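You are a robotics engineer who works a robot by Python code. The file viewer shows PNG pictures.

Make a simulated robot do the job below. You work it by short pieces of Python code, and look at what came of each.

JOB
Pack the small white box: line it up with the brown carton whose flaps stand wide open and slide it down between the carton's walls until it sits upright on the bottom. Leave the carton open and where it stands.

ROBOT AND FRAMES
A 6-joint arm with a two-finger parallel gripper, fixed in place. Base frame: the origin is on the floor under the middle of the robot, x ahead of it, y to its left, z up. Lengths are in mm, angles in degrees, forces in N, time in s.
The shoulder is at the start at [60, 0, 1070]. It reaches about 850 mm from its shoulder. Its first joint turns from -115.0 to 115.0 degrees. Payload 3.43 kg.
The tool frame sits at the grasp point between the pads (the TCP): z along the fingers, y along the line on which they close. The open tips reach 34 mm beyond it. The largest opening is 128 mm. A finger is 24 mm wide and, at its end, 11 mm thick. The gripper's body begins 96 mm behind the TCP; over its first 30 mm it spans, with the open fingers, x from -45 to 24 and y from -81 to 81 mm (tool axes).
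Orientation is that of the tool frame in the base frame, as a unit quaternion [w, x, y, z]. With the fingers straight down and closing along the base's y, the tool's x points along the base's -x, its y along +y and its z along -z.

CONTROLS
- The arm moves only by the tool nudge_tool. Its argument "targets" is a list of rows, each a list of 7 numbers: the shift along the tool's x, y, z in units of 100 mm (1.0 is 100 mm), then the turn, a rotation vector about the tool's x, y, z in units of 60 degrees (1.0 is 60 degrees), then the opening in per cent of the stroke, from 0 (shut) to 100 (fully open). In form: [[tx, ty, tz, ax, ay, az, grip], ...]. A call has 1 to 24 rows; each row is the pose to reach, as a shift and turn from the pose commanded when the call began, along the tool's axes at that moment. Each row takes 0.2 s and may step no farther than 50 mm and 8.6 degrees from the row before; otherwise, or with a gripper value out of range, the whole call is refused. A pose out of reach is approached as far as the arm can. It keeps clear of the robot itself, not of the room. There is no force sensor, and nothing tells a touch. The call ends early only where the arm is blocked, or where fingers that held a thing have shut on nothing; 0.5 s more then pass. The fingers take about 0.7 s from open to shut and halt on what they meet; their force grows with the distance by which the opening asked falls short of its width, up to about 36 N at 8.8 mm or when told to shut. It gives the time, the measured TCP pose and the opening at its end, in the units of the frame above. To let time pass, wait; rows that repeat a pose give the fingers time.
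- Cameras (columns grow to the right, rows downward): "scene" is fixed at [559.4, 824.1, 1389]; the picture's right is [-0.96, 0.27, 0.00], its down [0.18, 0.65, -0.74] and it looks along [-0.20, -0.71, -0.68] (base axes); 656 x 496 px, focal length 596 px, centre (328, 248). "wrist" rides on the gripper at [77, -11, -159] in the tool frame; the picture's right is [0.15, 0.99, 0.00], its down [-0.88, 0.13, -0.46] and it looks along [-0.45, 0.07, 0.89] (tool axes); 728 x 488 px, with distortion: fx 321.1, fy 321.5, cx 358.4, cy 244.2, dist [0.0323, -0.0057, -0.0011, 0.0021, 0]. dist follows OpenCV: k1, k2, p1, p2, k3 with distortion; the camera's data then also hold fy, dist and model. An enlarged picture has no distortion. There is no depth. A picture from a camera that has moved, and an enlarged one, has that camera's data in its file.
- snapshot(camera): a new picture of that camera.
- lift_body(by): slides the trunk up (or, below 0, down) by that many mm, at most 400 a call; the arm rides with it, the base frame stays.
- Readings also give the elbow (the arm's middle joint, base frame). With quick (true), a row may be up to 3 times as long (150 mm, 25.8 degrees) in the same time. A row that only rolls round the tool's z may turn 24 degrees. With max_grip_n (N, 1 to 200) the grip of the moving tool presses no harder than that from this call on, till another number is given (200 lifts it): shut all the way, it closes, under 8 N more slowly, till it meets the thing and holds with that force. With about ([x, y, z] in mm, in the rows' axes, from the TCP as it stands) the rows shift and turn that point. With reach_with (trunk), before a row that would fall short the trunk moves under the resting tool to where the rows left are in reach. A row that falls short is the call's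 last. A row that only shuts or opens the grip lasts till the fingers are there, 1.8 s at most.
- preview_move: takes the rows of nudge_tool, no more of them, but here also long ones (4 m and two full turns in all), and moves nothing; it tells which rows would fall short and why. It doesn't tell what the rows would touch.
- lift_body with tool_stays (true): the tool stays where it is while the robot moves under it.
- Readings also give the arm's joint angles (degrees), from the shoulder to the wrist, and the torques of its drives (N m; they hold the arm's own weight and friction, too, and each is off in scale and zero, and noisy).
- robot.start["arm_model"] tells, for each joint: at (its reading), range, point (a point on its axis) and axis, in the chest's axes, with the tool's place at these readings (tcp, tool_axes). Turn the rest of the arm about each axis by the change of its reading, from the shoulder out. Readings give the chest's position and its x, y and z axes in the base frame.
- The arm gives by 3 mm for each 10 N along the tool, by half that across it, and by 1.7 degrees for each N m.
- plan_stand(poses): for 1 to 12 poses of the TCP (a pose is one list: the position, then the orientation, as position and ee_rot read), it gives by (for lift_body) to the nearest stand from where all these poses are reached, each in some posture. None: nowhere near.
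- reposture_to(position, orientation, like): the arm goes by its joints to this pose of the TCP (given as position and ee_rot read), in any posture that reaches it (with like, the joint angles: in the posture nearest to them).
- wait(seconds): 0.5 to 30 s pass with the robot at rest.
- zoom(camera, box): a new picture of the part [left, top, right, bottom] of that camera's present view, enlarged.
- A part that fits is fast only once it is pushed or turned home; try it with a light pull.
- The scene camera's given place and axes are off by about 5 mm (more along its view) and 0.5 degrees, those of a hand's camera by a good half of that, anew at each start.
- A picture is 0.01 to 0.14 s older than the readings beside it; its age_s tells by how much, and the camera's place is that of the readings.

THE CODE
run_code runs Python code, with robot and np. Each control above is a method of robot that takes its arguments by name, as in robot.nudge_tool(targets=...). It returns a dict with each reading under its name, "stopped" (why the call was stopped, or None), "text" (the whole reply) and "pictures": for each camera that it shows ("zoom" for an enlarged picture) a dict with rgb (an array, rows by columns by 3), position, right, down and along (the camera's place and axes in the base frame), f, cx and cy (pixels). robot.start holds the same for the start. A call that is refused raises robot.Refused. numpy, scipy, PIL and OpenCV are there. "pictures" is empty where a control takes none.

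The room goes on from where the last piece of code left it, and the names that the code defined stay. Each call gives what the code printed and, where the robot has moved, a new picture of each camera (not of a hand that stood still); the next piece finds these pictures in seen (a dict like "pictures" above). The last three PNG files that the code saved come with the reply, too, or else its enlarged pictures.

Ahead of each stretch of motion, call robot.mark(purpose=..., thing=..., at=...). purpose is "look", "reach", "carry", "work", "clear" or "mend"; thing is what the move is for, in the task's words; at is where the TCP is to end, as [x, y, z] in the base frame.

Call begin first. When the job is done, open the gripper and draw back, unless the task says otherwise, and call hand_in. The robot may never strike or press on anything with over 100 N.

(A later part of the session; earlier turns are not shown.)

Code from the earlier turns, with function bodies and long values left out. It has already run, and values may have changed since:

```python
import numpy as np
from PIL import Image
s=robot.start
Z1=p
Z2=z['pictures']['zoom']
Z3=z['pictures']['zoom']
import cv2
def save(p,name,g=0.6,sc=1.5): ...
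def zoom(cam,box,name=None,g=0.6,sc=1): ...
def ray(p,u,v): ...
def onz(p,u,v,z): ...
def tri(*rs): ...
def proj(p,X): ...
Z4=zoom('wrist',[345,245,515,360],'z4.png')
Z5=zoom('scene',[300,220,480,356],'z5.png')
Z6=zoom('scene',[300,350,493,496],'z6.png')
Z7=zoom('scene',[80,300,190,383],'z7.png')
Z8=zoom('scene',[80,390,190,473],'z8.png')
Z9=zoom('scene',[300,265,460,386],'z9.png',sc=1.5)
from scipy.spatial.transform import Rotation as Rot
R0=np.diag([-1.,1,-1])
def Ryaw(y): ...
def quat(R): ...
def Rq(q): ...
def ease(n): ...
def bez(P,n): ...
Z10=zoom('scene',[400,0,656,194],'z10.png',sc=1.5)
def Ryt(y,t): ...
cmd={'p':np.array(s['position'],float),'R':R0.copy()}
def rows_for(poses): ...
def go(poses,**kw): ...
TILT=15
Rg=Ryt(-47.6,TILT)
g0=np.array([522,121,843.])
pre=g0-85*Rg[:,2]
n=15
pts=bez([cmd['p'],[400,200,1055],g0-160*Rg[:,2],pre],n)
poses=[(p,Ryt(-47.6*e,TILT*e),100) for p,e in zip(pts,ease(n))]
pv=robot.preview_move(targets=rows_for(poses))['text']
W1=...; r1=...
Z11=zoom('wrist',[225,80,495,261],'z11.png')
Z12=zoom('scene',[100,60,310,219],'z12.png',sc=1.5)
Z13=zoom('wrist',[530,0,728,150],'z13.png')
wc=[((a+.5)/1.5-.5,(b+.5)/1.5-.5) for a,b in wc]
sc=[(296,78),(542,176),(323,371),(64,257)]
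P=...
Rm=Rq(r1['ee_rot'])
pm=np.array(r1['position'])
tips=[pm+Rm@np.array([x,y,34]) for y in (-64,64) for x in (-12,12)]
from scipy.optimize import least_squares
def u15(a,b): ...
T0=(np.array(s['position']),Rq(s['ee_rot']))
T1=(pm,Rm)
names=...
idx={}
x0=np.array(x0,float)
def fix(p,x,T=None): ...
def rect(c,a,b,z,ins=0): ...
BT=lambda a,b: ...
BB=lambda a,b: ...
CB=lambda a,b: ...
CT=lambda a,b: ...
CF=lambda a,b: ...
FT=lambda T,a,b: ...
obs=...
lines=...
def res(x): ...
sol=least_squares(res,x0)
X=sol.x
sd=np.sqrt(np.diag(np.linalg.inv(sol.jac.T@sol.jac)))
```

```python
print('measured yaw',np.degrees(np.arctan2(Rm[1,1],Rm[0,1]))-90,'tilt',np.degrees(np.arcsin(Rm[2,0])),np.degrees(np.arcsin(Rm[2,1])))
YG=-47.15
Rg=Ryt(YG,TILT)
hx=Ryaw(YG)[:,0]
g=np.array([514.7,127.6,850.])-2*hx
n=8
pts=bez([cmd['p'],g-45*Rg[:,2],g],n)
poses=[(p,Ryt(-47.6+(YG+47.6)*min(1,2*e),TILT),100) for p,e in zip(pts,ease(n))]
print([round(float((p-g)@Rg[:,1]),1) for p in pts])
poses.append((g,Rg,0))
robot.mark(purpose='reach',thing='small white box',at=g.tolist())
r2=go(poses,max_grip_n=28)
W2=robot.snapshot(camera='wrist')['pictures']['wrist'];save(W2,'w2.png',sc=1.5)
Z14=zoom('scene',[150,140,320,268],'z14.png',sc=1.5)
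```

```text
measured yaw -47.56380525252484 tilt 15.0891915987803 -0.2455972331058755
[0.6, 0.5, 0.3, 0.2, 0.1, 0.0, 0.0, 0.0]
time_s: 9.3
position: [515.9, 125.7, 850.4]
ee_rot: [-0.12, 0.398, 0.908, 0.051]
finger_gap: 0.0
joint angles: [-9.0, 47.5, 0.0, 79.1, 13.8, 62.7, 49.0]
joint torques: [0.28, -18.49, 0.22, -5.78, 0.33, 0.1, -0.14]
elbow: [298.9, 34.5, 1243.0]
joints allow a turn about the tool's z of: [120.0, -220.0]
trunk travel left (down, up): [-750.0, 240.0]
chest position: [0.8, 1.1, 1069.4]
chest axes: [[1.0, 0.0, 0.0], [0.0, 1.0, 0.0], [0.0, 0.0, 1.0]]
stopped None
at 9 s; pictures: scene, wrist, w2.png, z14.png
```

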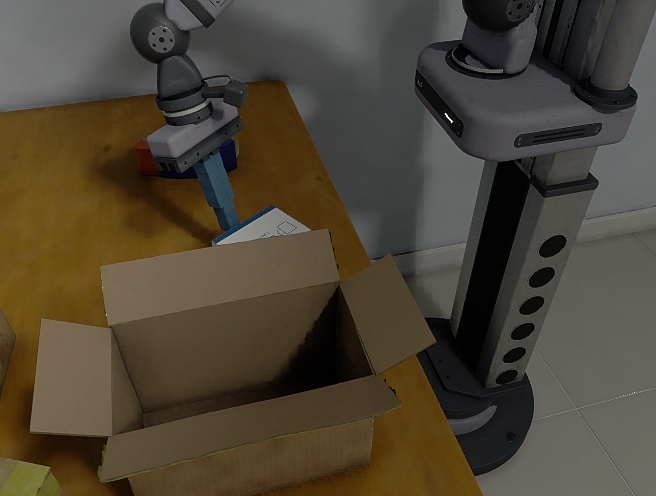

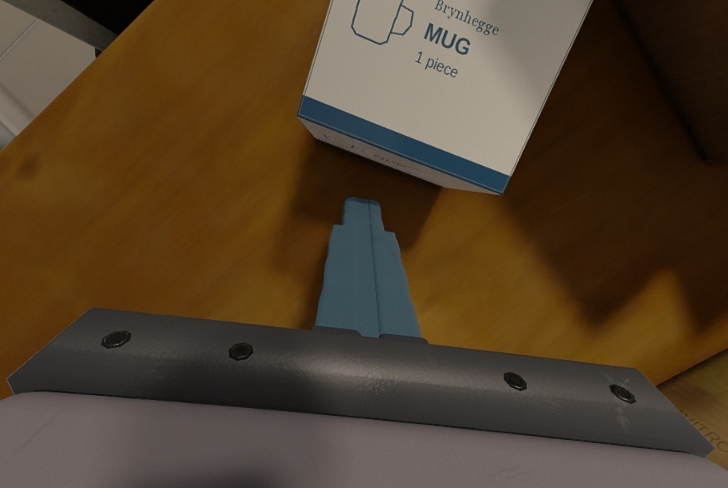

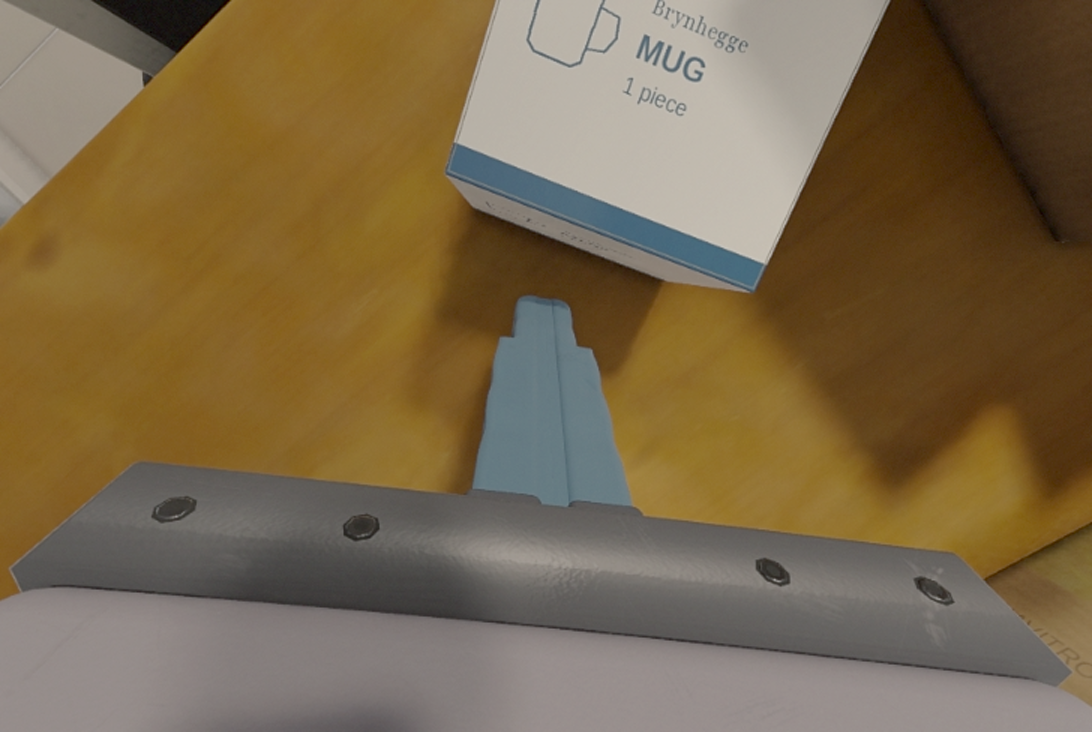

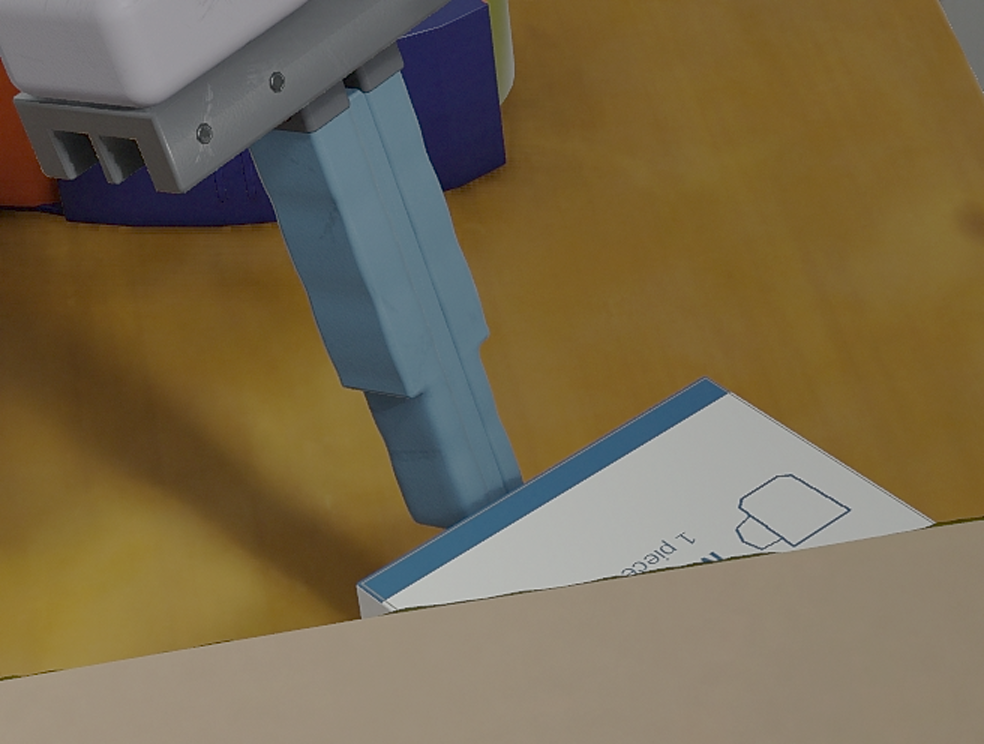

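```python
T2=(np.array(r2['position']),Rq(r2['ee_rot']))
Z15=zoom('wrist',[280,0,610,221],'z15.png')
Z16=zoom('scene',[0,170,450,496],'z16.png')
W2f=fix(W2,X,T2);Z14f=fix(Z14,X)
zt=X[idx['box']][5]
a=onz(W2f,*u15(446,174),zt);b=onz(W2f,*u15(755,292),zt);c=onz(W2f,*u15(495,0),zt);d=onz(W2f,*u15(890,0),zt)
print(a,b,np.linalg.norm(b-a),np.degrees(np.arctan2(*(b-a)[[1,0]])),np.degrees(np.arctan2(*(c-a)[[1,0]])),np.degrees(np.arctan2(*(d-b)[[1,0]])))
print(onz(Z14f,*u15(706,377),zt),onz(Z14f,*u15(357,585),zt))
print(tri(ray(W2f,*u15(446,174)),ray(Z14f,*u15(706,377))),tri(ray(W2f,*u15(755,292)),ray(Z14f,*u15(357,585))))
print('bottom',onz(W2f,*u15(473,207),750.3),onz(W2f,*u15(662,280),750.3))
print(np.round(rows_for([(g,Rg,0)]),3))
df=np.abs(Z16['rgb'].astype(int)-Z2['rgb'].astype(int)).max(2)
Image.fromarray(np.clip(df*5,0,255).astype(np.uint8)).save('df.png')
```

```text
[447.9 141.2 854.7] [542.2 197.7 854.7] 109.89821738869855 30.944877550351826 121.72668841429365 121.08197456984409
[449.7 141.6 854.7] [544.1 197.6 854.7]
(array([448.8, 141.2, 854.5]), [0.8904753237908483, 0.8904753237907905]) (array([543.2, 197.7, 854.3]), [0.8905087355249606, 0.890508735524975])
bottom [446.9 140.5 750.3] [541.5 196.3 750.3]
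[[0. 0. 0. 0. 0. 0. 0.]]
at 9 s; pictures: z15.png, z16.png, df.png
```

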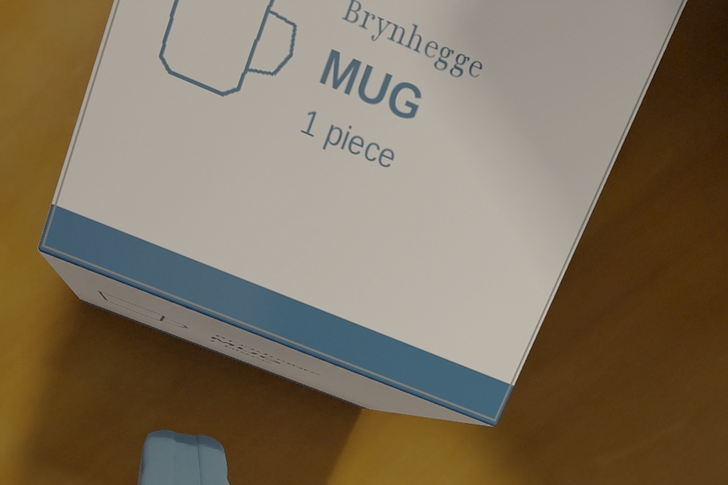

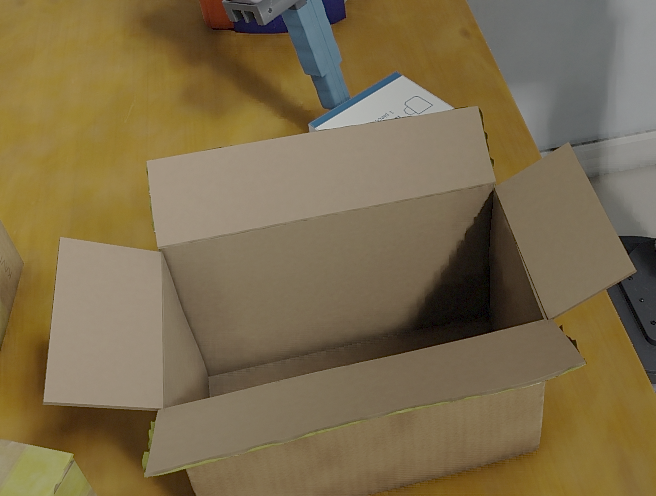

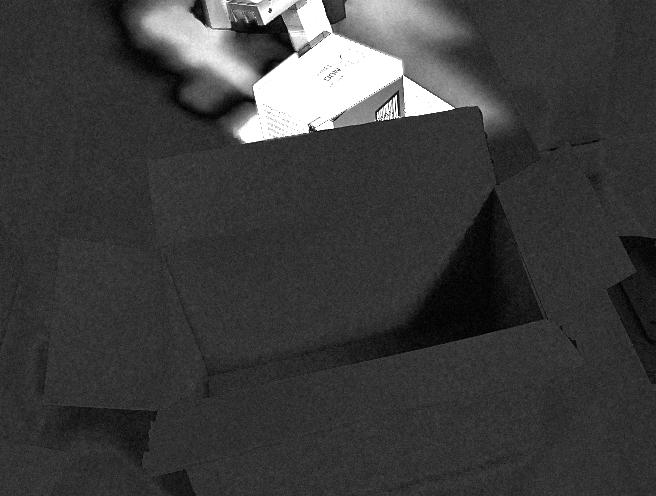

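```python
YB=31.1;YG2=YB-90
u=np.array([np.cos(np.radians(YB)),np.sin(np.radians(YB)),0]);v=np.array([-u[1],u[0],0])
bc=np.array([495.3,169.5,850])+49.7*v
g2=bc-2*v+np.array([0,.4,0])
Rg2=Ryt(YG2,TILT)
p0=cmd['p'].copy();p1=g2-88*v
robot.mark(purpose='mend',thing='small white box',at=g2.tolist())
r=go([(p0+(p1-p0)*e,Ryt(YG+(YG2-YG)*e,TILT),100) for e in ease(4)])
if r['finger_gap']>126 and not r['stopped']:
    r3=go([(p1+(g2-p1)*e,Rg2,100) for e in ease(7)])
    T3=(np.array(r3['position']),Rq(r3['ee_rot']))
    W3=robot.snapshot(camera='wrist')['pictures']['wrist'];save(W3,'w3.png',sc=1.5)
```

```text
time_s: 10.5
position: [517.5, 134.9, 851.6]
ee_rot: [-0.115, 0.488, 0.863, 0.064]
finger_gap: 127.6
joint angles: [-9.2, 45.6, 0.0, 82.5, 16.6, 58.7, 58.6]
joint torques: [0.32, -18.22, 0.3, -5.42, 0.38, -0.02, -0.17]
elbow: [295.5, 37.1, 1251.6]
joints allow a turn about the tool's z of: [110.0, -230.0]
trunk travel left (down, up): [-750.0, 240.0]
chest position: [0.8, 1.0, 1069.4]
chest axes: [[1.0, 0.0, 0.0], [0.0, 1.0, 0.0001], [0.0, -0.0001, 1.0]]
stopped None
time_s: 12.3
position: [470.5, 210.5, 850.3]
ee_rot: [-0.115, 0.488, 0.863, 0.064]
finger_gap: 127.6
joint angles: [-19.1, 41.2, 0.0, 90.9, 18.8, 52.6, 65.8]
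joint torques: [0.1, -17.68, 0.27, -4.9, 0.4, 0.0, -0.18]
elbow: [269.6, 74.6, 1270.8]
joints allow a turn about the tool's z of: [100.0, -230.0]
trunk travel left (down, up): [-750.0, 240.0]
chest position: [0.8, 1.1, 1069.4]
chest axes: [[1.0, 0.0, 0.0], [0.0, 1.0, 0.0], [0.0, 0.0, 1.0]]
stopped None
at 12 s; pictures: scene, wrist, w3.png
```

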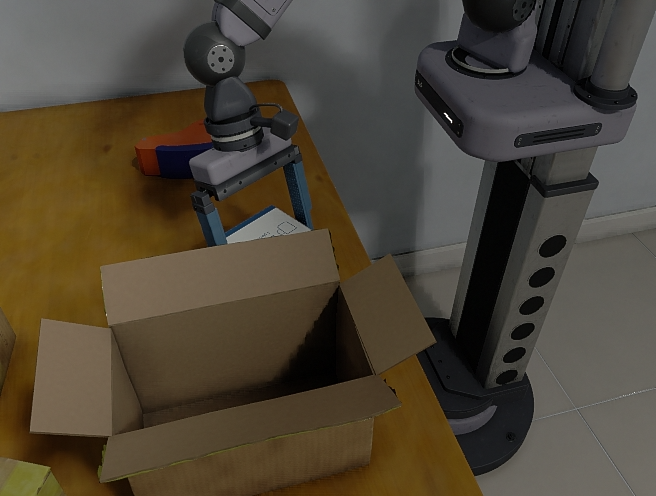

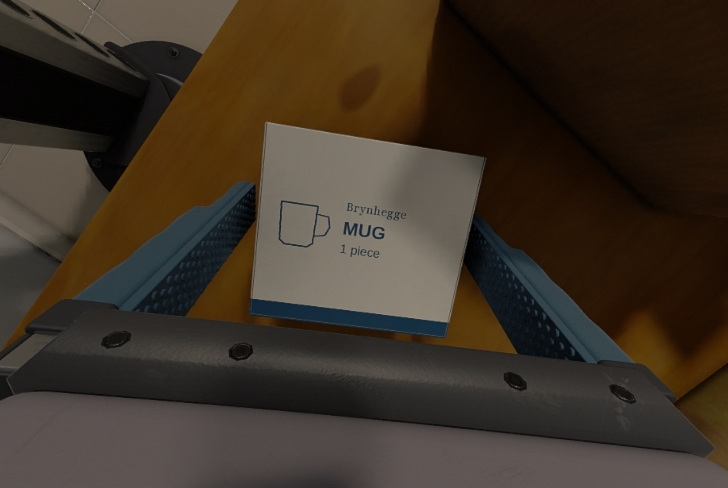

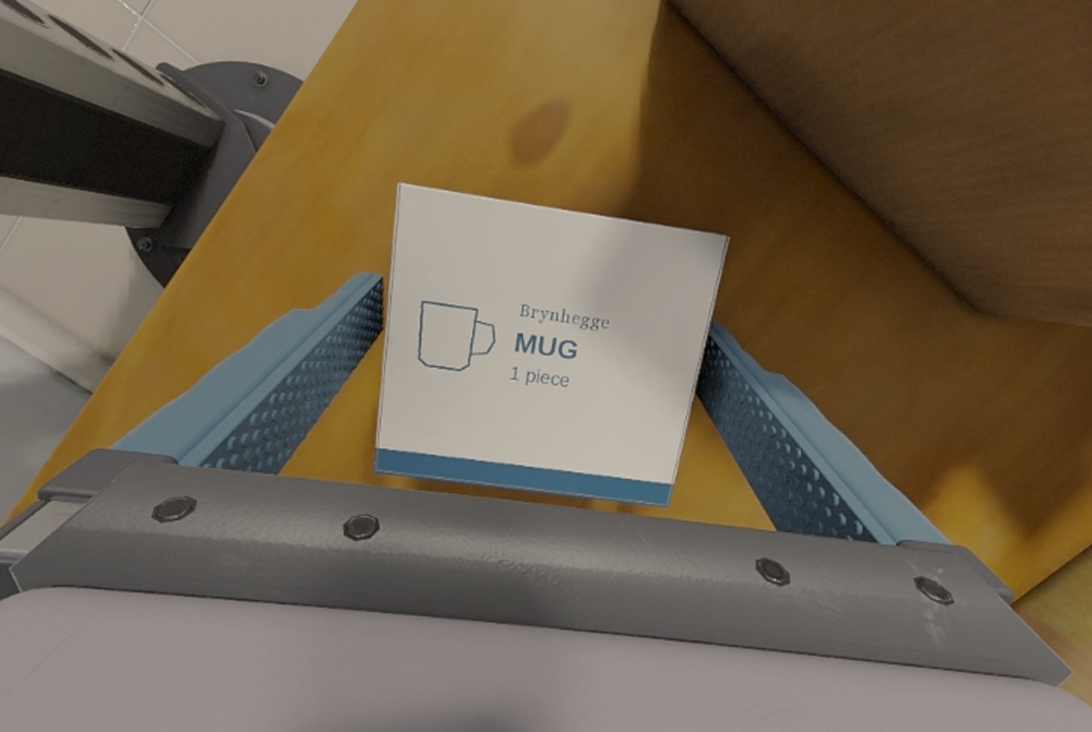

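```python
W3f=fix(W3,X,T3)
c3=[u15(*q) for q in [(374.5,471),(399,183),(730,236),(670,506)]]
P=np.array([onz(W3f,*q,zt) for q in c3])
print(P.mean(0),np.linalg.norm(P-np.roll(P,1,0),axis=1),'in tool',T3[1].T@(P.mean(0)-T3[0]))
robot.mark(purpose='reach',thing='small white box',at=g2.tolist())
r4=go([(g2,Rg2,0)],max_grip_n=28)
T4=(np.array(r4['position']),Rq(r4['ee_rot']))
W4=robot.snapshot(camera='wrist')['pictures']['wrist'];save(W4,'w4.png',sc=1.5)
```

```text
[470.5 213.3 854.7] [110.   99.1 109.4  99.1] in tool [ 3.4  1.4 -3.6]
time_s: 13.6
position: [470.7, 210.7, 850.4]
ee_rot: [-0.115, 0.488, 0.863, 0.065]
finger_gap: 108.3
joint angles: [-19.1, 41.2, 0.0, 90.9, 18.9, 52.5, 65.8]
joint torques: [0.45, -16.96, 0.41, -5.8, 0.34, 0.35, -0.11]
elbow: [269.6, 74.6, 1270.8]
joints allow a turn about the tool's z of: [100.0, -230.0]
trunk travel left (down, up): [-750.0, 240.0]
chest position: [0.8, 1.1, 1069.4]
chest axes: [[1.0, 0.0, 0.0], [0.0, 1.0, 0.0], [0.0, 0.0, 1.0]]
stopped None
at 14 s; pictures: scene, wrist, w4.png
```

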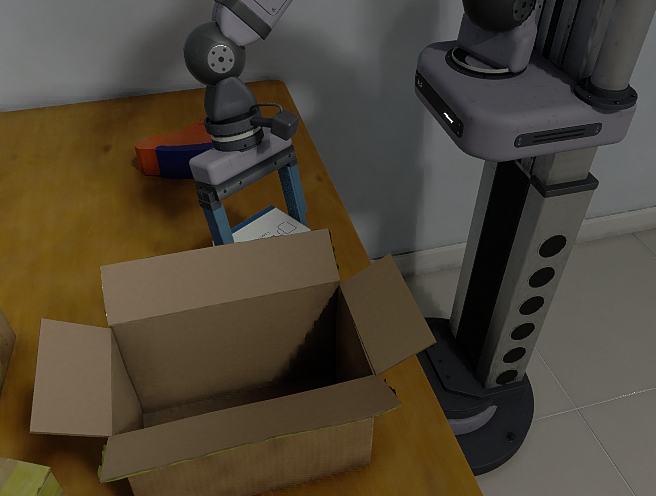

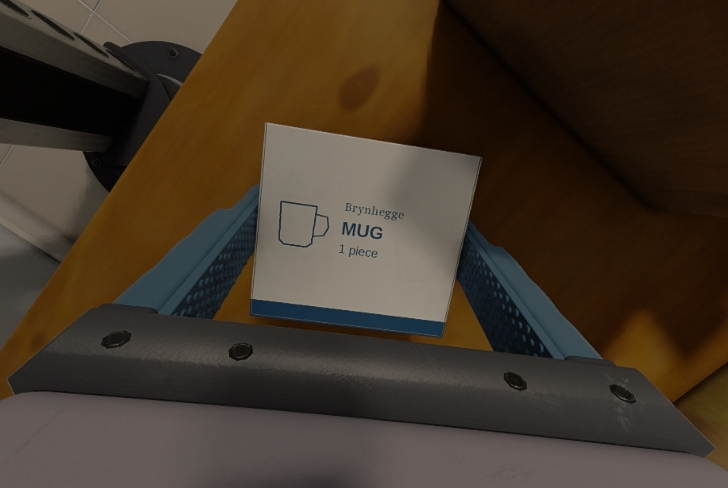

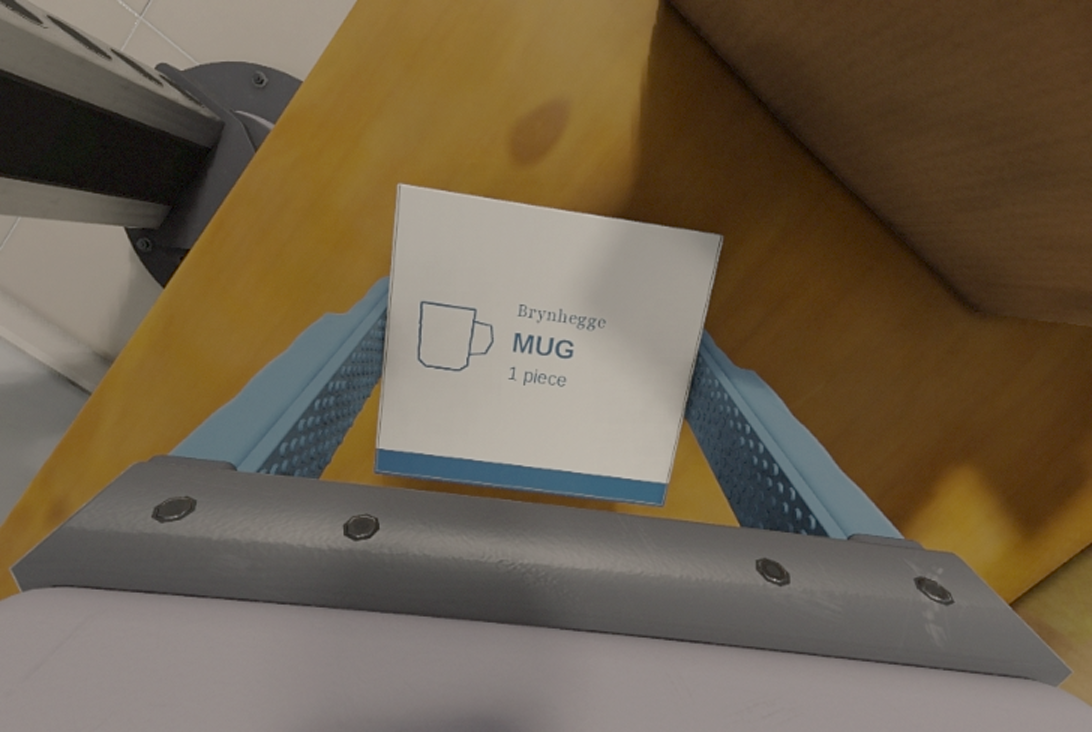

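```python
Z2f=fix(Z2,X)
def onx(p,u_,v_,x):
    o,d=ray(p,u_,v_); return o+d*(x-o[0])/d[0]
print('flap tips',onx(Z2f,147,160,663),onx(Z2f,478,106,419),onz(Z2f,147,160,955),onz(Z2f,478,106,955))
hov=np.array([511,438.5,1042.]);YC=-90.2
def plan_carry(p0,n=16):
    pts=bez([p0,p0+[0,0,140],p0+[10,40,135],hov+[0,0,85],hov],n)
    return [(p,Ryt(YG2+(YC-YG2)*min(1,e*1.15),TILT),0) for p,e in zip(pts,ease(n))]
flap=np.array([[x,y,z] for x in np.arange(415,668,4) for y,z in zip(np.linspace(322,376,12),np.linspace(957,917,12))])
def clearance(poses):
    out=[]
    for p,R,_ in poses:
        Rb=R@Rot.from_euler('y',-TILT,degrees=True).as_matrix()
        q=(flap-p)@Rb-[2,0,48]
        out.append(np.linalg.norm(np.maximum(np.abs(q)-[50,55,52.5],0),axis=1).min())
    return np.array(out)
pc=plan_carry(g2+[0,0,122]);print(np.array([p for p,_,_ in pc]),clearance(pc))
robot.mark(purpose='carry',thing='small white box',at=[511,438.5,853])
r5=robot.lift_body(by=122);print(r5['text'])
```

```text
flap tips [663.  325.3 956.7] [419.  331.5 958.6] [663.4 323.4 955. ] [417.9 327.5 955. ]
[[ 470.7  210.8  975.3]
 [ 470.7  210.9  985.3]
 [ 470.9  211.6 1001.3]
 [ 471.4  214.  1022.9]
 [ 472.8  220.6 1048.3]
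 [ 475.9  236.2 1073.6]
 [ 480.9  262.8 1091.6]
 [ 486.7  295.  1100.5]
 [ 492.5  328.4 1102.9]
 [ 498.   360.5 1100.5]
 [ 502.9  389.4 1093.9]
 [ 506.8  413.2 1083.3]
 [ 509.5  429.3 1069.2]
 [ 510.7  436.6 1055.1]
 [ 511.   438.4 1045.3]
 [ 511.   438.5 1042. ]] [38.4 38.7 38.6 37.3 32.  24.3 34.1 43.  45.4 43.  40.  46.2 44.7 37.6
 30.8 28.4]
time_s: 15.7
position: [469.6, 209.6, 971.5]
ee_rot: [-0.115, 0.488, 0.863, 0.064]
finger_gap: 108.2
joint angles: [-19.0, 41.4, 0.0, 90.9, 18.9, 52.3, 65.7]
joint torques: [0.27, -19.64, 0.05, -6.17, 0.42, 0.18, -0.12]
elbow: [272.7, 71.1, 1393.1]
trunk travel left (down, up): [-872.0, 118.0]
chest position: [0.7, 0.3, 1191.8]
chest axes: [[1.0, 0.0, -0.0003], [0.0, 1.0, -0.0002], [0.0003, 0.0002, 1.0]]
at 16 s; pictures: scene, wrist
```

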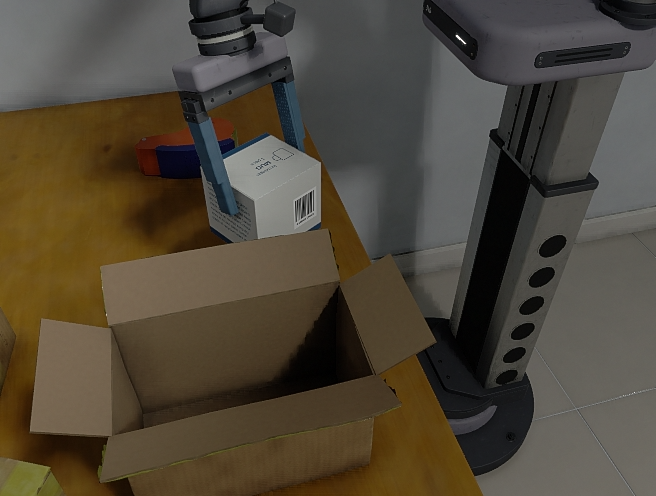

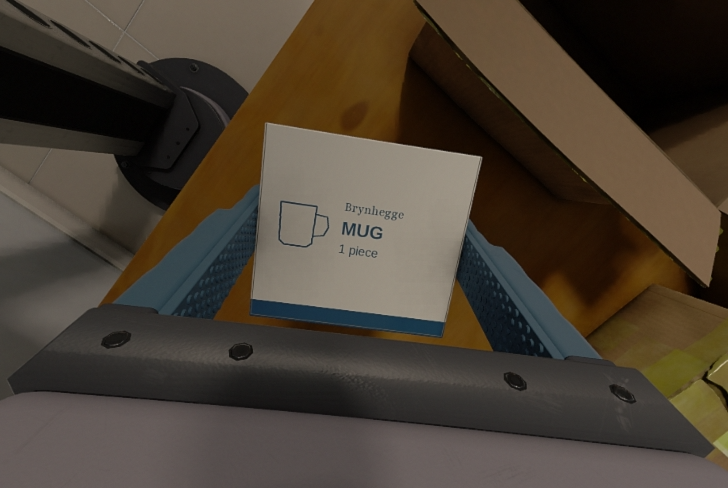

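```python
cmd['p']=g2+[0,0,122]
pc=plan_carry(cmd['p'])
pv=robot.preview_move(targets=rows_for(pc+[([511,438.5,z],Ryt(YC,TILT),0) for z in (1000,950,900,850)]))['text'];print(pv)
if pv.startswith('every'):
    r6=go(pc)
    T6=(np.array(r6['position']),Rq(r6['ee_rot']))
    W6=robot.snapshot(camera='wrist')['pictures']['wrist'];save(W6,'w6.png',sc=1.5)
    Z17=zoom('scene',[150,170,420,390],'z17.png',sc=1.5)
```

```text
every row is in reach
time_s: 19.8
position: [511.3, 437.4, 1042.8]
ee_rot: [-0.095, 0.701, 0.7, 0.094]
finger_gap: 108.2
joint angles: [-39.5, 62.5, 0.0, 36.6, 12.4, 71.5, 126.6]
joint torques: [-0.3, -23.9, 0.33, -7.71, 0.44, -0.37, -0.12]
elbow: [274.1, 180.0, 1297.5]
joints allow a turn about the tool's z of: [40.0, -300.0]
trunk travel left (down, up): [-872.0, 118.0]
chest position: [0.6, 0.3, 1191.8]
chest axes: [[1.0, 0.0, -0.0002], [0.0, 1.0, -0.0002], [0.0002, 0.0002, 1.0]]
stopped None
at 20 s; pictures: scene, wrist, w6.png, z17.png
```

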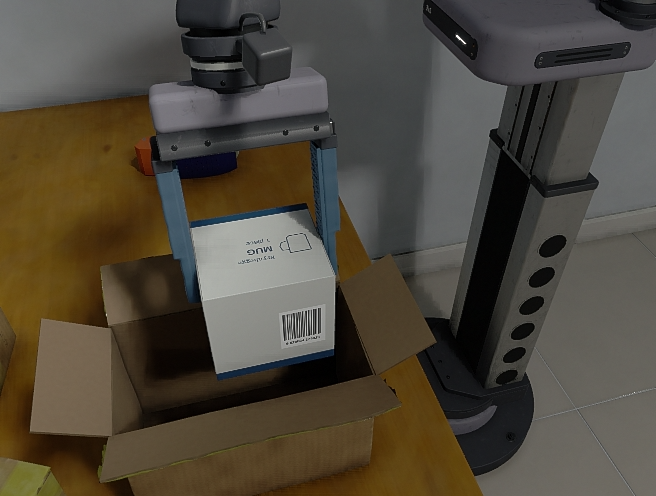

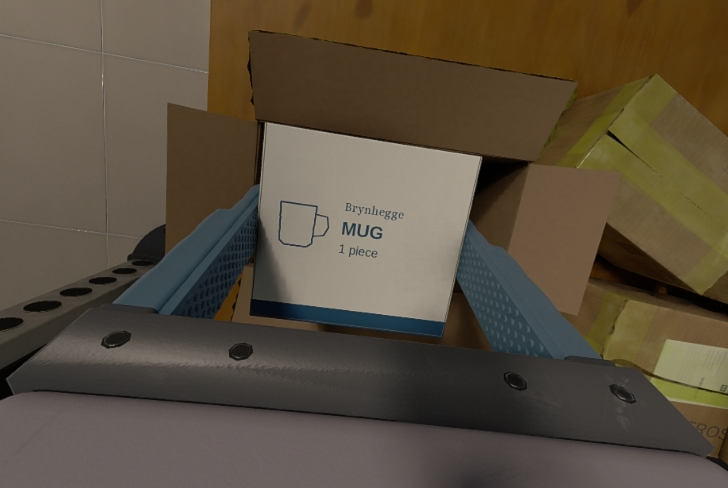

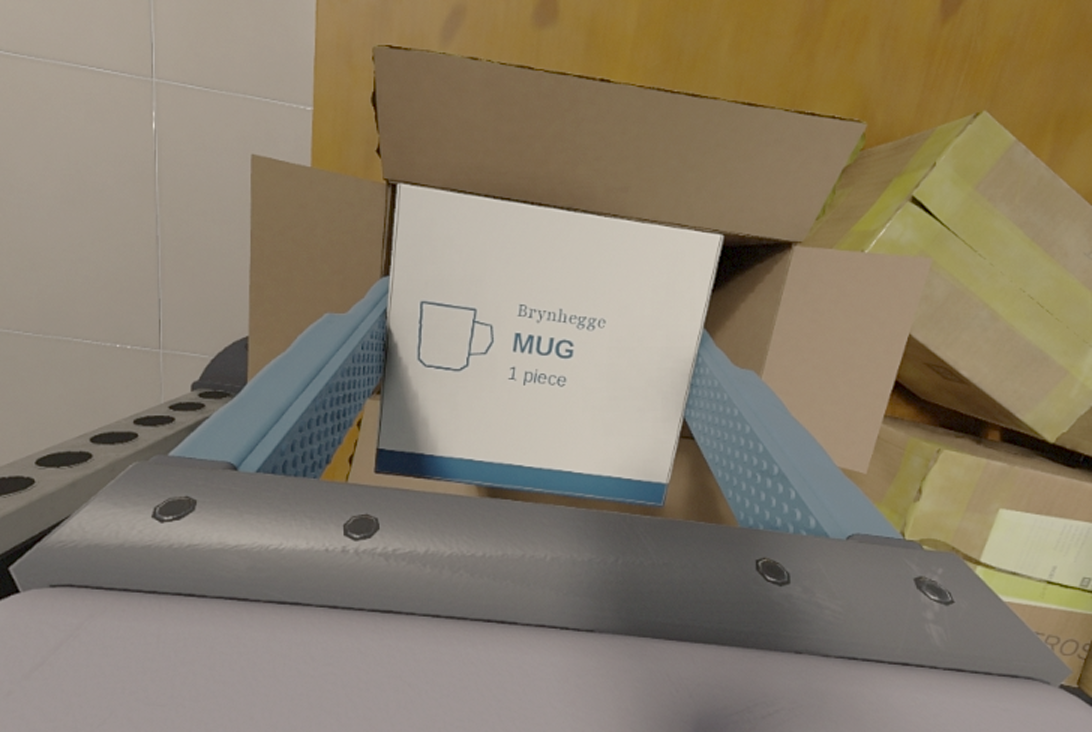

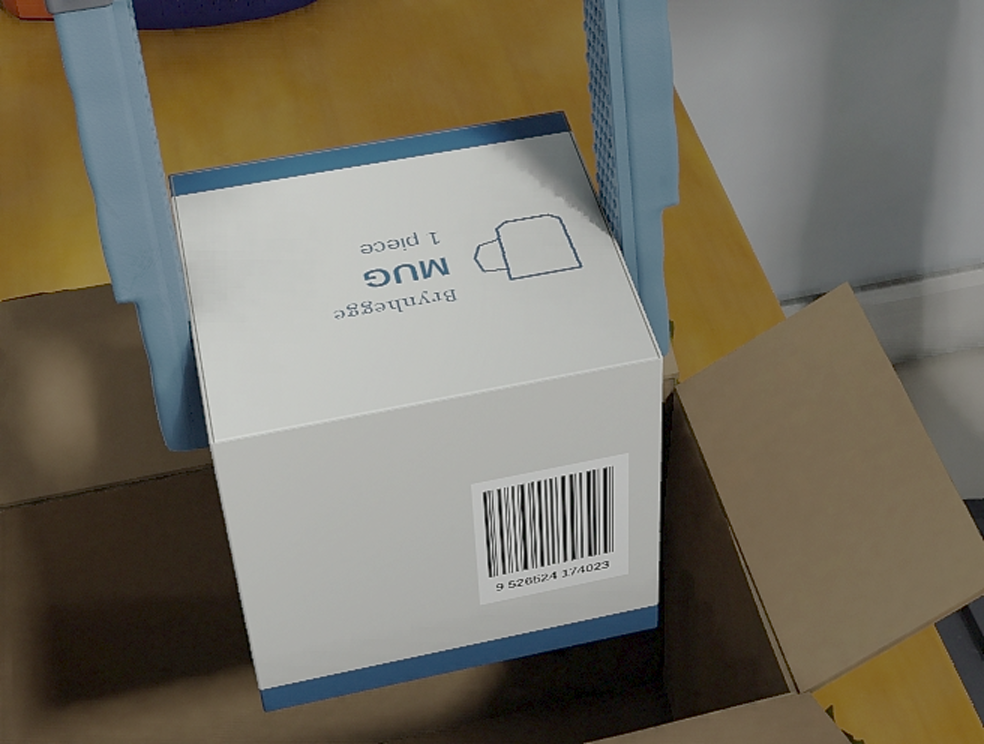

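```python
W6f=fix(W6,X,T6);Z17f=fix(Z17,X)
print('rim',[onz(W6f,*u15(*q),916.5) for q in [(389,181),(794,243),(381,397),(685,437)]])
print('rim tri',tri(ray(W6f,*u15(389,181)),ray(fix(Z9,X),*u15(460,677))),tri(ray(W6f,*u15(794,243)),ray(fix(Z8,X),196,274)))
P=[]
for a,b in zip([(374.5,471),(399,184),(723,235),(664,505)],[(564,111),(662,356),(212,443),(168,174)]):
    Y,e=tri(ray(W6f,*u15(*a)),ray(Z17f,*u15(*b)));P.append(Y);print(Y,round(e[0],1))
print('centre',np.mean(P,0))
def ony(p,u_,v_,y):
    o,d=ray(p,u_,v_); return o+d*(y-o[1])/d[1]
print('bottom',ony(Z17f,*u15(658,626),P[1][1]),ony(Z17f,*u15(265,712),P[2][1]))
R=T6[1];print('yaw',np.degrees(np.arctan2(R[1,1],R[0,1]))-90,'tilt',np.degrees(np.arcsin(R[2,0])),np.degrees(np.arcsin(R[2,1])))
R=T4[1];print('at grasp: yaw',np.degrees(np.arctan2(R[1,1],R[0,1]))-90,'tilt',np.degrees(np.arcsin(R[2,0])),np.degrees(np.arcsin(R[2,1])))
Z10f=fix(Z10,X)
print('bump in tool',[R0.T@(onx(Z10f,*u15(*q),224.4+45)-T0[0]) for q in [(288,90),(340,135)]])
```

```text
rim [array([420.4, 504.9, 916.5]), array([661.1, 505.4, 916.5]), array([425.3, 377.3, 916.5]), array([622. , 376.2, 916.5])]
rim tri (array([420.4, 504.8, 917.2]), [0.13746159532337934, 0.1374615953233399]) (array([661.4, 505.2, 916.7]), [0.3931547815665558, 0.39315478156656175])
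[ 457.3  391.4 1047.3] 0.2
[ 457.6  489.8 1046.7] 0.3
[ 565.   489.7 1046.4] 0.0
[ 564.8  391.2 1047.7] 0.3
centre [ 511.2  440.5 1047.1]
bottom [456.8 489.8 941.8] [565.1 489.7 941.8]
yaw -90.06949387618552 tilt 15.365975806079021 -0.0911676095635289
at grasp: yaw -58.97327089783636 tilt 15.178969716459703 -0.002863749435801563
bump in tool [array([ -45. ,  -11.9, -103.3]), array([ -45. ,   16.4, -103.2])]
at 20 s; pictures: none, as the robot has not moved
```

```python
fin=np.array([511,438.6,852.]);p0=cmd['p'].copy();Rc_=Ryt(YC,TILT)
robot.mark(purpose='carry',thing='small white box',at=fin.tolist())
e=ease(14); e=1-(1-e)**1.15
r7=go([(p0+(fin-p0)*k,Rc_,0) for k in e])
T7=(np.array(r7['position']),Rq(r7['ee_rot']))
W7=robot.snapshot(camera='wrist')['pictures']['wrist'];save(W7,'w7.png',sc=1.5)
Z18=zoom('scene',[130,220,420,440],'z18.png',sc=1.5)
```

```text
time_s: 22.6
position: [510.3, 437.6, 857.6]
ee_rot: [-0.093, 0.702, 0.7, 0.094]
finger_gap: 108.2
joint angles: [-39.5, 81.0, 0.0, 36.1, 14.4, 54.0, 122.0]
joint torques: [0.16, -19.4, 0.41, -5.71, 0.2, -0.56, -0.07]
elbow: [290.7, 186.7, 1205.4]
joints allow a turn about the tool's z of: [50.0, -290.0]
trunk travel left (down, up): [-872.0, 118.0]
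chest position: [0.2, 0.0, 1193.1]
chest axes: [[1.0, 0.0, 0.0006], [0.0, 1.0, 0.0004], [-0.0006, -0.0004, 1.0]]
stopped None
at 23 s; pictures: scene, wrist, w7.png, z18.png
```

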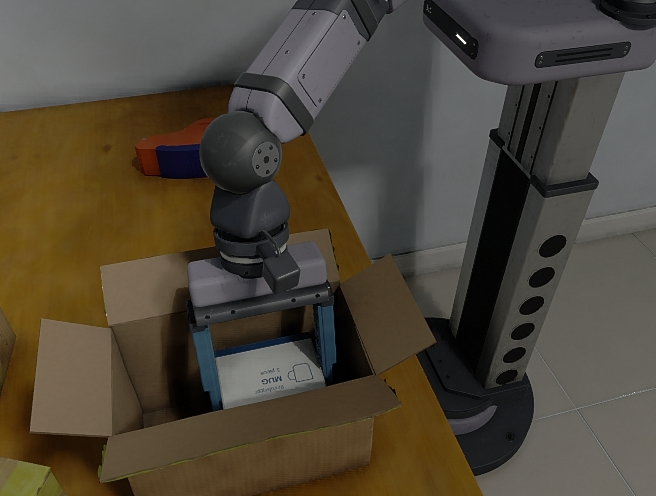

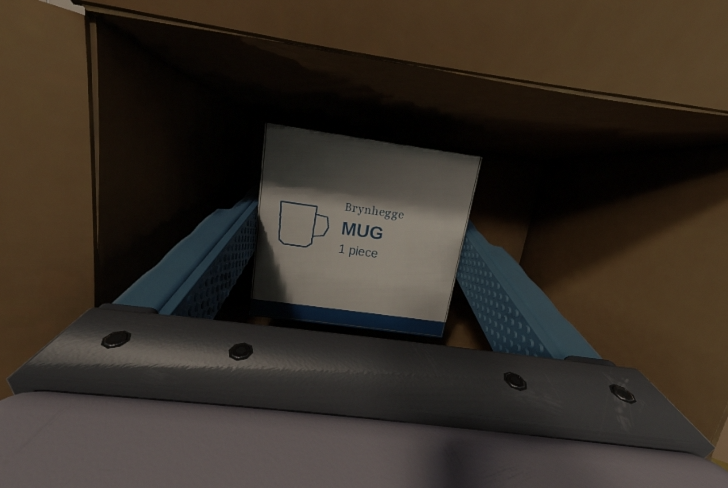

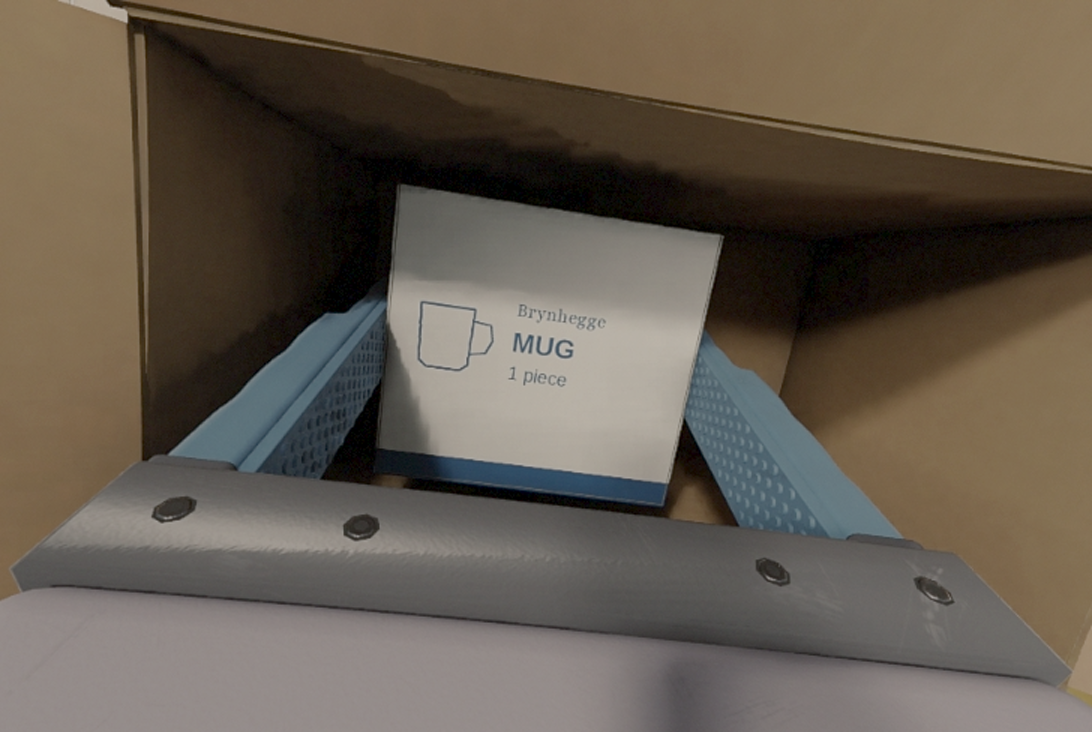

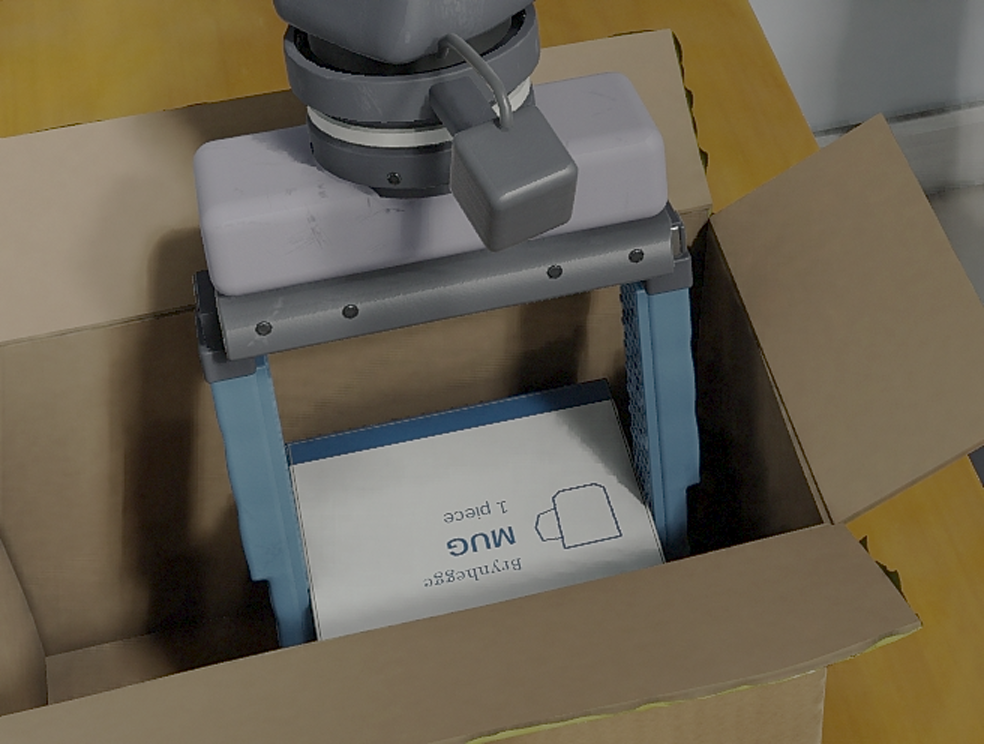

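```python
W7f=fix(W7,X,T7);Z18f=fix(Z18,X)
print('floor edge, wrist',[onx(W7f,*u15(*q),661.3) for q in [(812,241),(795,330),(782,390)]])
print('floor corner, scene',ony(Z18f,*u15(45,657),376.5))
print('box top',tri(ray(W7f,*u15(374.5,471)),ray(Z18f,*u15(606,379))),tri(ray(W7f,*u15(664,505)),ray(Z18f,*u15(286,444))))
Z19=zoom('scene',[0,170,450,496])
a=cv2.GaussianBlur(Z19['rgb'].astype(np.float32).mean(2),(0,0),1)+3;b=cv2.GaussianBlur(Z2['rgb'].astype(np.float32).mean(2),(0,0),1)+3
d=np.log(a/b);d-=np.median(d)
Image.fromarray(np.clip(128+300*d,0,255).astype(np.uint8)).save('df.png')
```

```text
floor edge, wrist [array([661.3, 503.8, 749.9]), array([661.3, 453.9, 756. ]), array([661.3, 418.7, 758.5])]
floor corner, scene [662.4 376.5 754.7]
box top (array([456. , 385.9, 854.7]), [0.4585150538051916, 0.458515053805224]) (array([565.7, 388. , 859. ]), [0.6375040703104873, 0.637504070310636])
at 23 s; pictures: df.png
```

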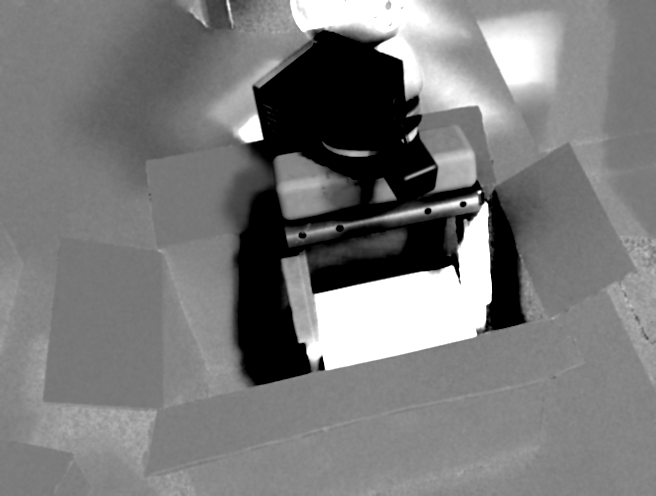

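```python
end=np.array([505,428,1060.])
robot.mark(purpose='clear',thing='small white box',at=end.tolist())
r8=go([(fin,Rc_,97)])
if r8['finger_gap']>120:
    pts=bez([fin,fin+[0,0,120],fin+[0,0,170],end],10)
    r9=go([(p,Rc_,97) for p in pts])
    T9=(np.array(r9['position']),Rq(r9['ee_rot']))
    Z20=zoom('wrist',[220,90,560,318],'z20.png',g=0.5,sc=1.5)
    Z21=zoom('scene',[0,170,450,496],'z21.png',sc=1.5)
    a=cv2.GaussianBlur(Z21['rgb'].astype(np.float32).mean(2),(0,0),1)+3
    d=np.log(a/b);d-=np.median(d)
    Image.fromarray(np.clip(128+300*d,0,255).astype(np.uint8)).save('df.png')
```

```text
time_s: 23.4
position: [511.6, 438.0, 852.1]
ee_rot: [-0.091, 0.702, 0.7, 0.092]
finger_gap: 123.9
joint angles: [-39.6, 81.4, 0.0, 35.7, 14.1, 54.0, 122.3]
joint torques: [0.12, -22.81, 0.21, -5.9, 0.32, -0.28, -0.17]
elbow: [290.3, 192.1, 1202.5]
joints allow a turn about the tool's z of: [50.0, -290.0]
trunk travel left (down, up): [-872.0, 118.0]
chest position: [0.5, 0.4, 1192.6]
chest axes: [[1.0, 0.0, -0.0001], [0.0, 1.0, -0.0001], [0.0001, 0.0001, 1.0]]
stopped None
time_s: 25.9
position: [505.6, 427.1, 1060.8]
ee_rot: [-0.092, 0.702, 0.7, 0.092]
finger_gap: 123.9
joint angles: [-39.1, 57.5, 0.0, 42.7, 12.1, 70.6, 126.2]
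joint torques: [-0.05, -21.52, 0.08, -5.96, 0.38, -0.37, -0.17]
elbow: [266.3, 170.1, 1322.5]
joints allow a turn about the tool's z of: [40.0, -290.0]
trunk travel left (down, up): [-872.0, 118.0]
chest position: [0.4, 0.3, 1192.6]
chest axes: [[1.0, 0.0, 0.0], [0.0, 1.0, 0.0], [0.0, 0.0, 1.0]]
stopped None
at 26 s; pictures: scene, wrist, z20.png, z21.png, df.png
```

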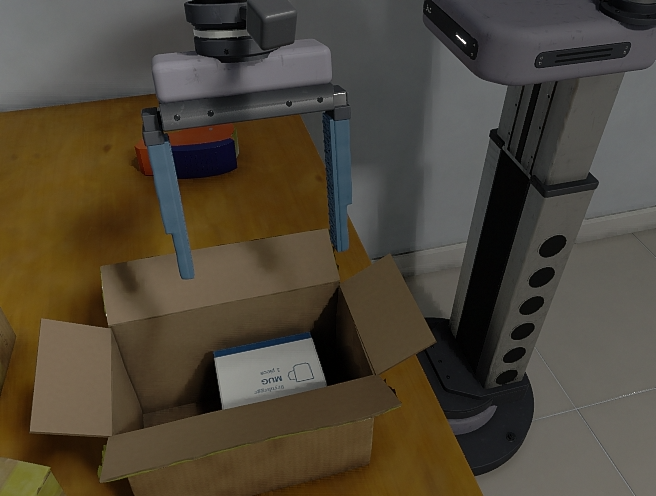

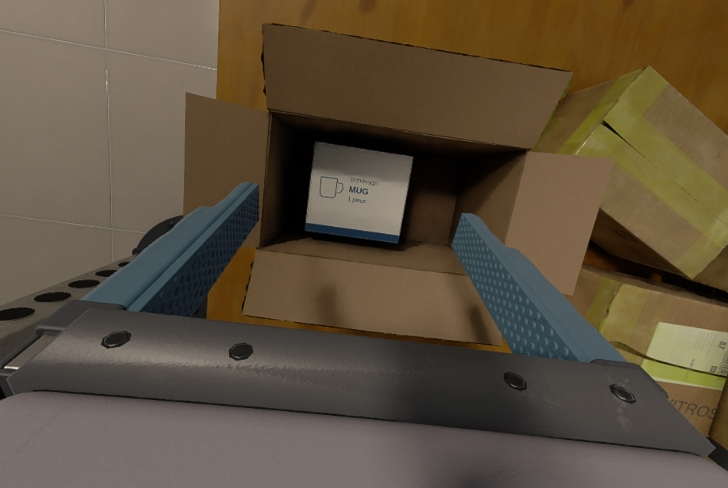

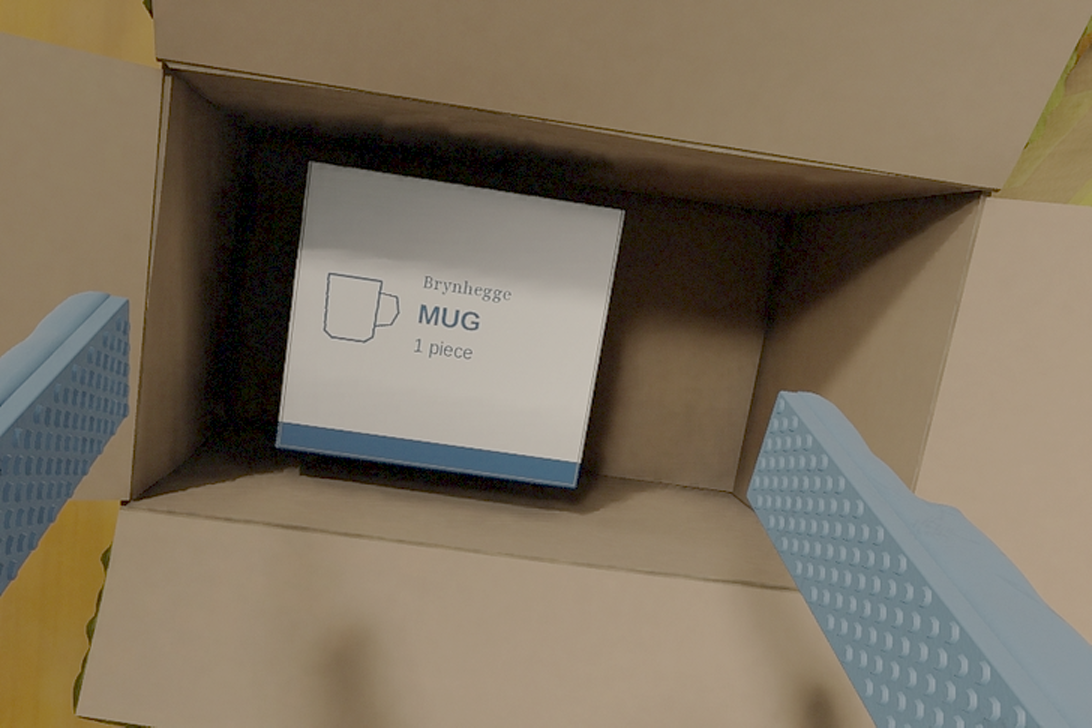

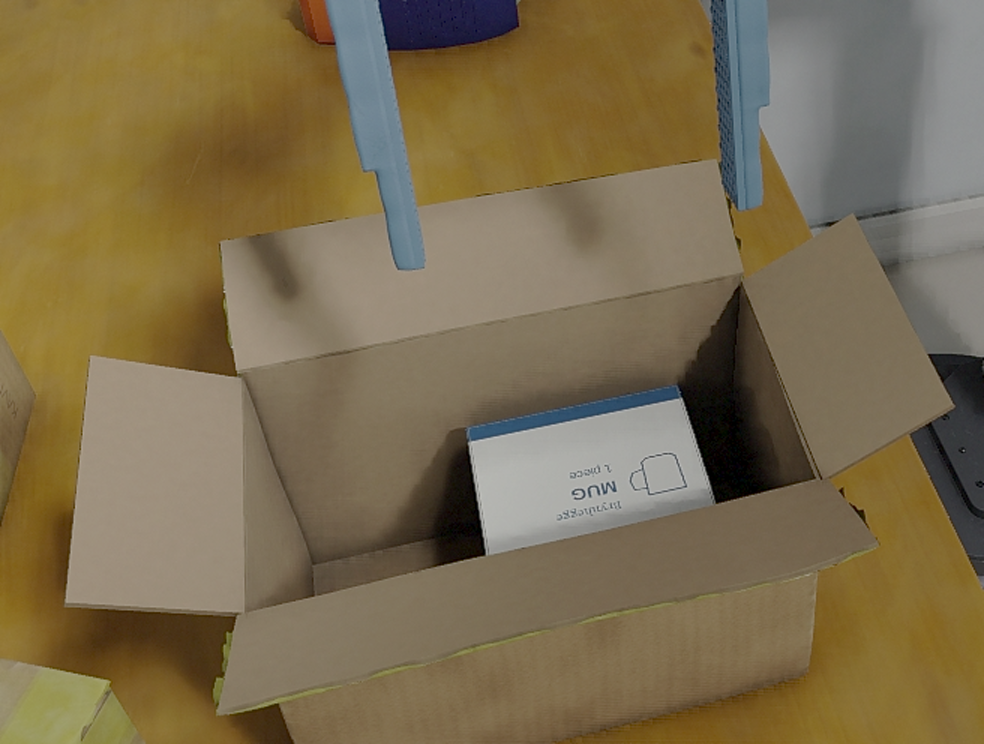

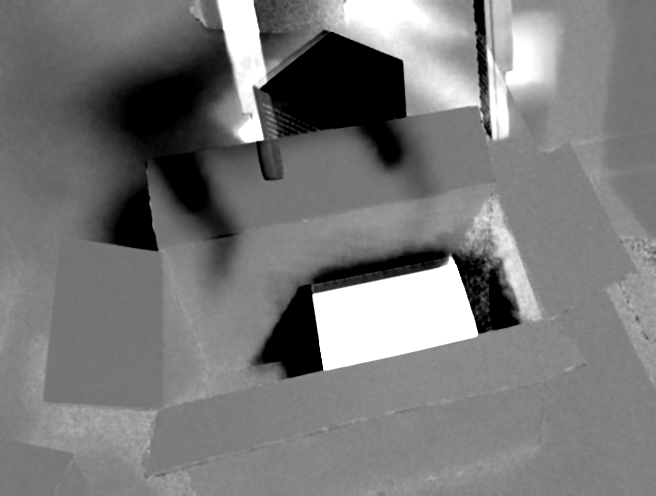

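```python
Z20f=fix(Z20,X,T9);Z21f=fix(Z21,X)
for a_,b_ in [((276,447),(677,385)),((577,488),(466,428))]: print(tri(ray(Z20f,*u15(*a_)),ray(Z21f,*u15(*b_))))
print('floor',tri(ray(Z20f,*u15(733,492)),ray(Z21f,*u15(313,564))))
print(np.array([onz(Z20f,*u15(*q),860) for q in [(276,447),(309,161),(625,210),(577,488)]]))
```

```text
(array([455.9, 389.8, 859.5]), [0.4733434429445288, 0.4733434429444509])
(array([566.2, 389.4, 859.9]), [0.2603636258008041, 0.2603636258010415])
floor (array([661.4, 376.9, 756. ]), [0.5256151942808256, 0.5256151942807729])
[[455.5 390.  860. ]
 [456.1 489.5 860. ]
 [566.  489.2 860. ]
 [566.  389.5 860. ]]
at 26 s; pictures: none, as the robot has not moved
```

Request:
hand_in()

```text
Handed in.
```

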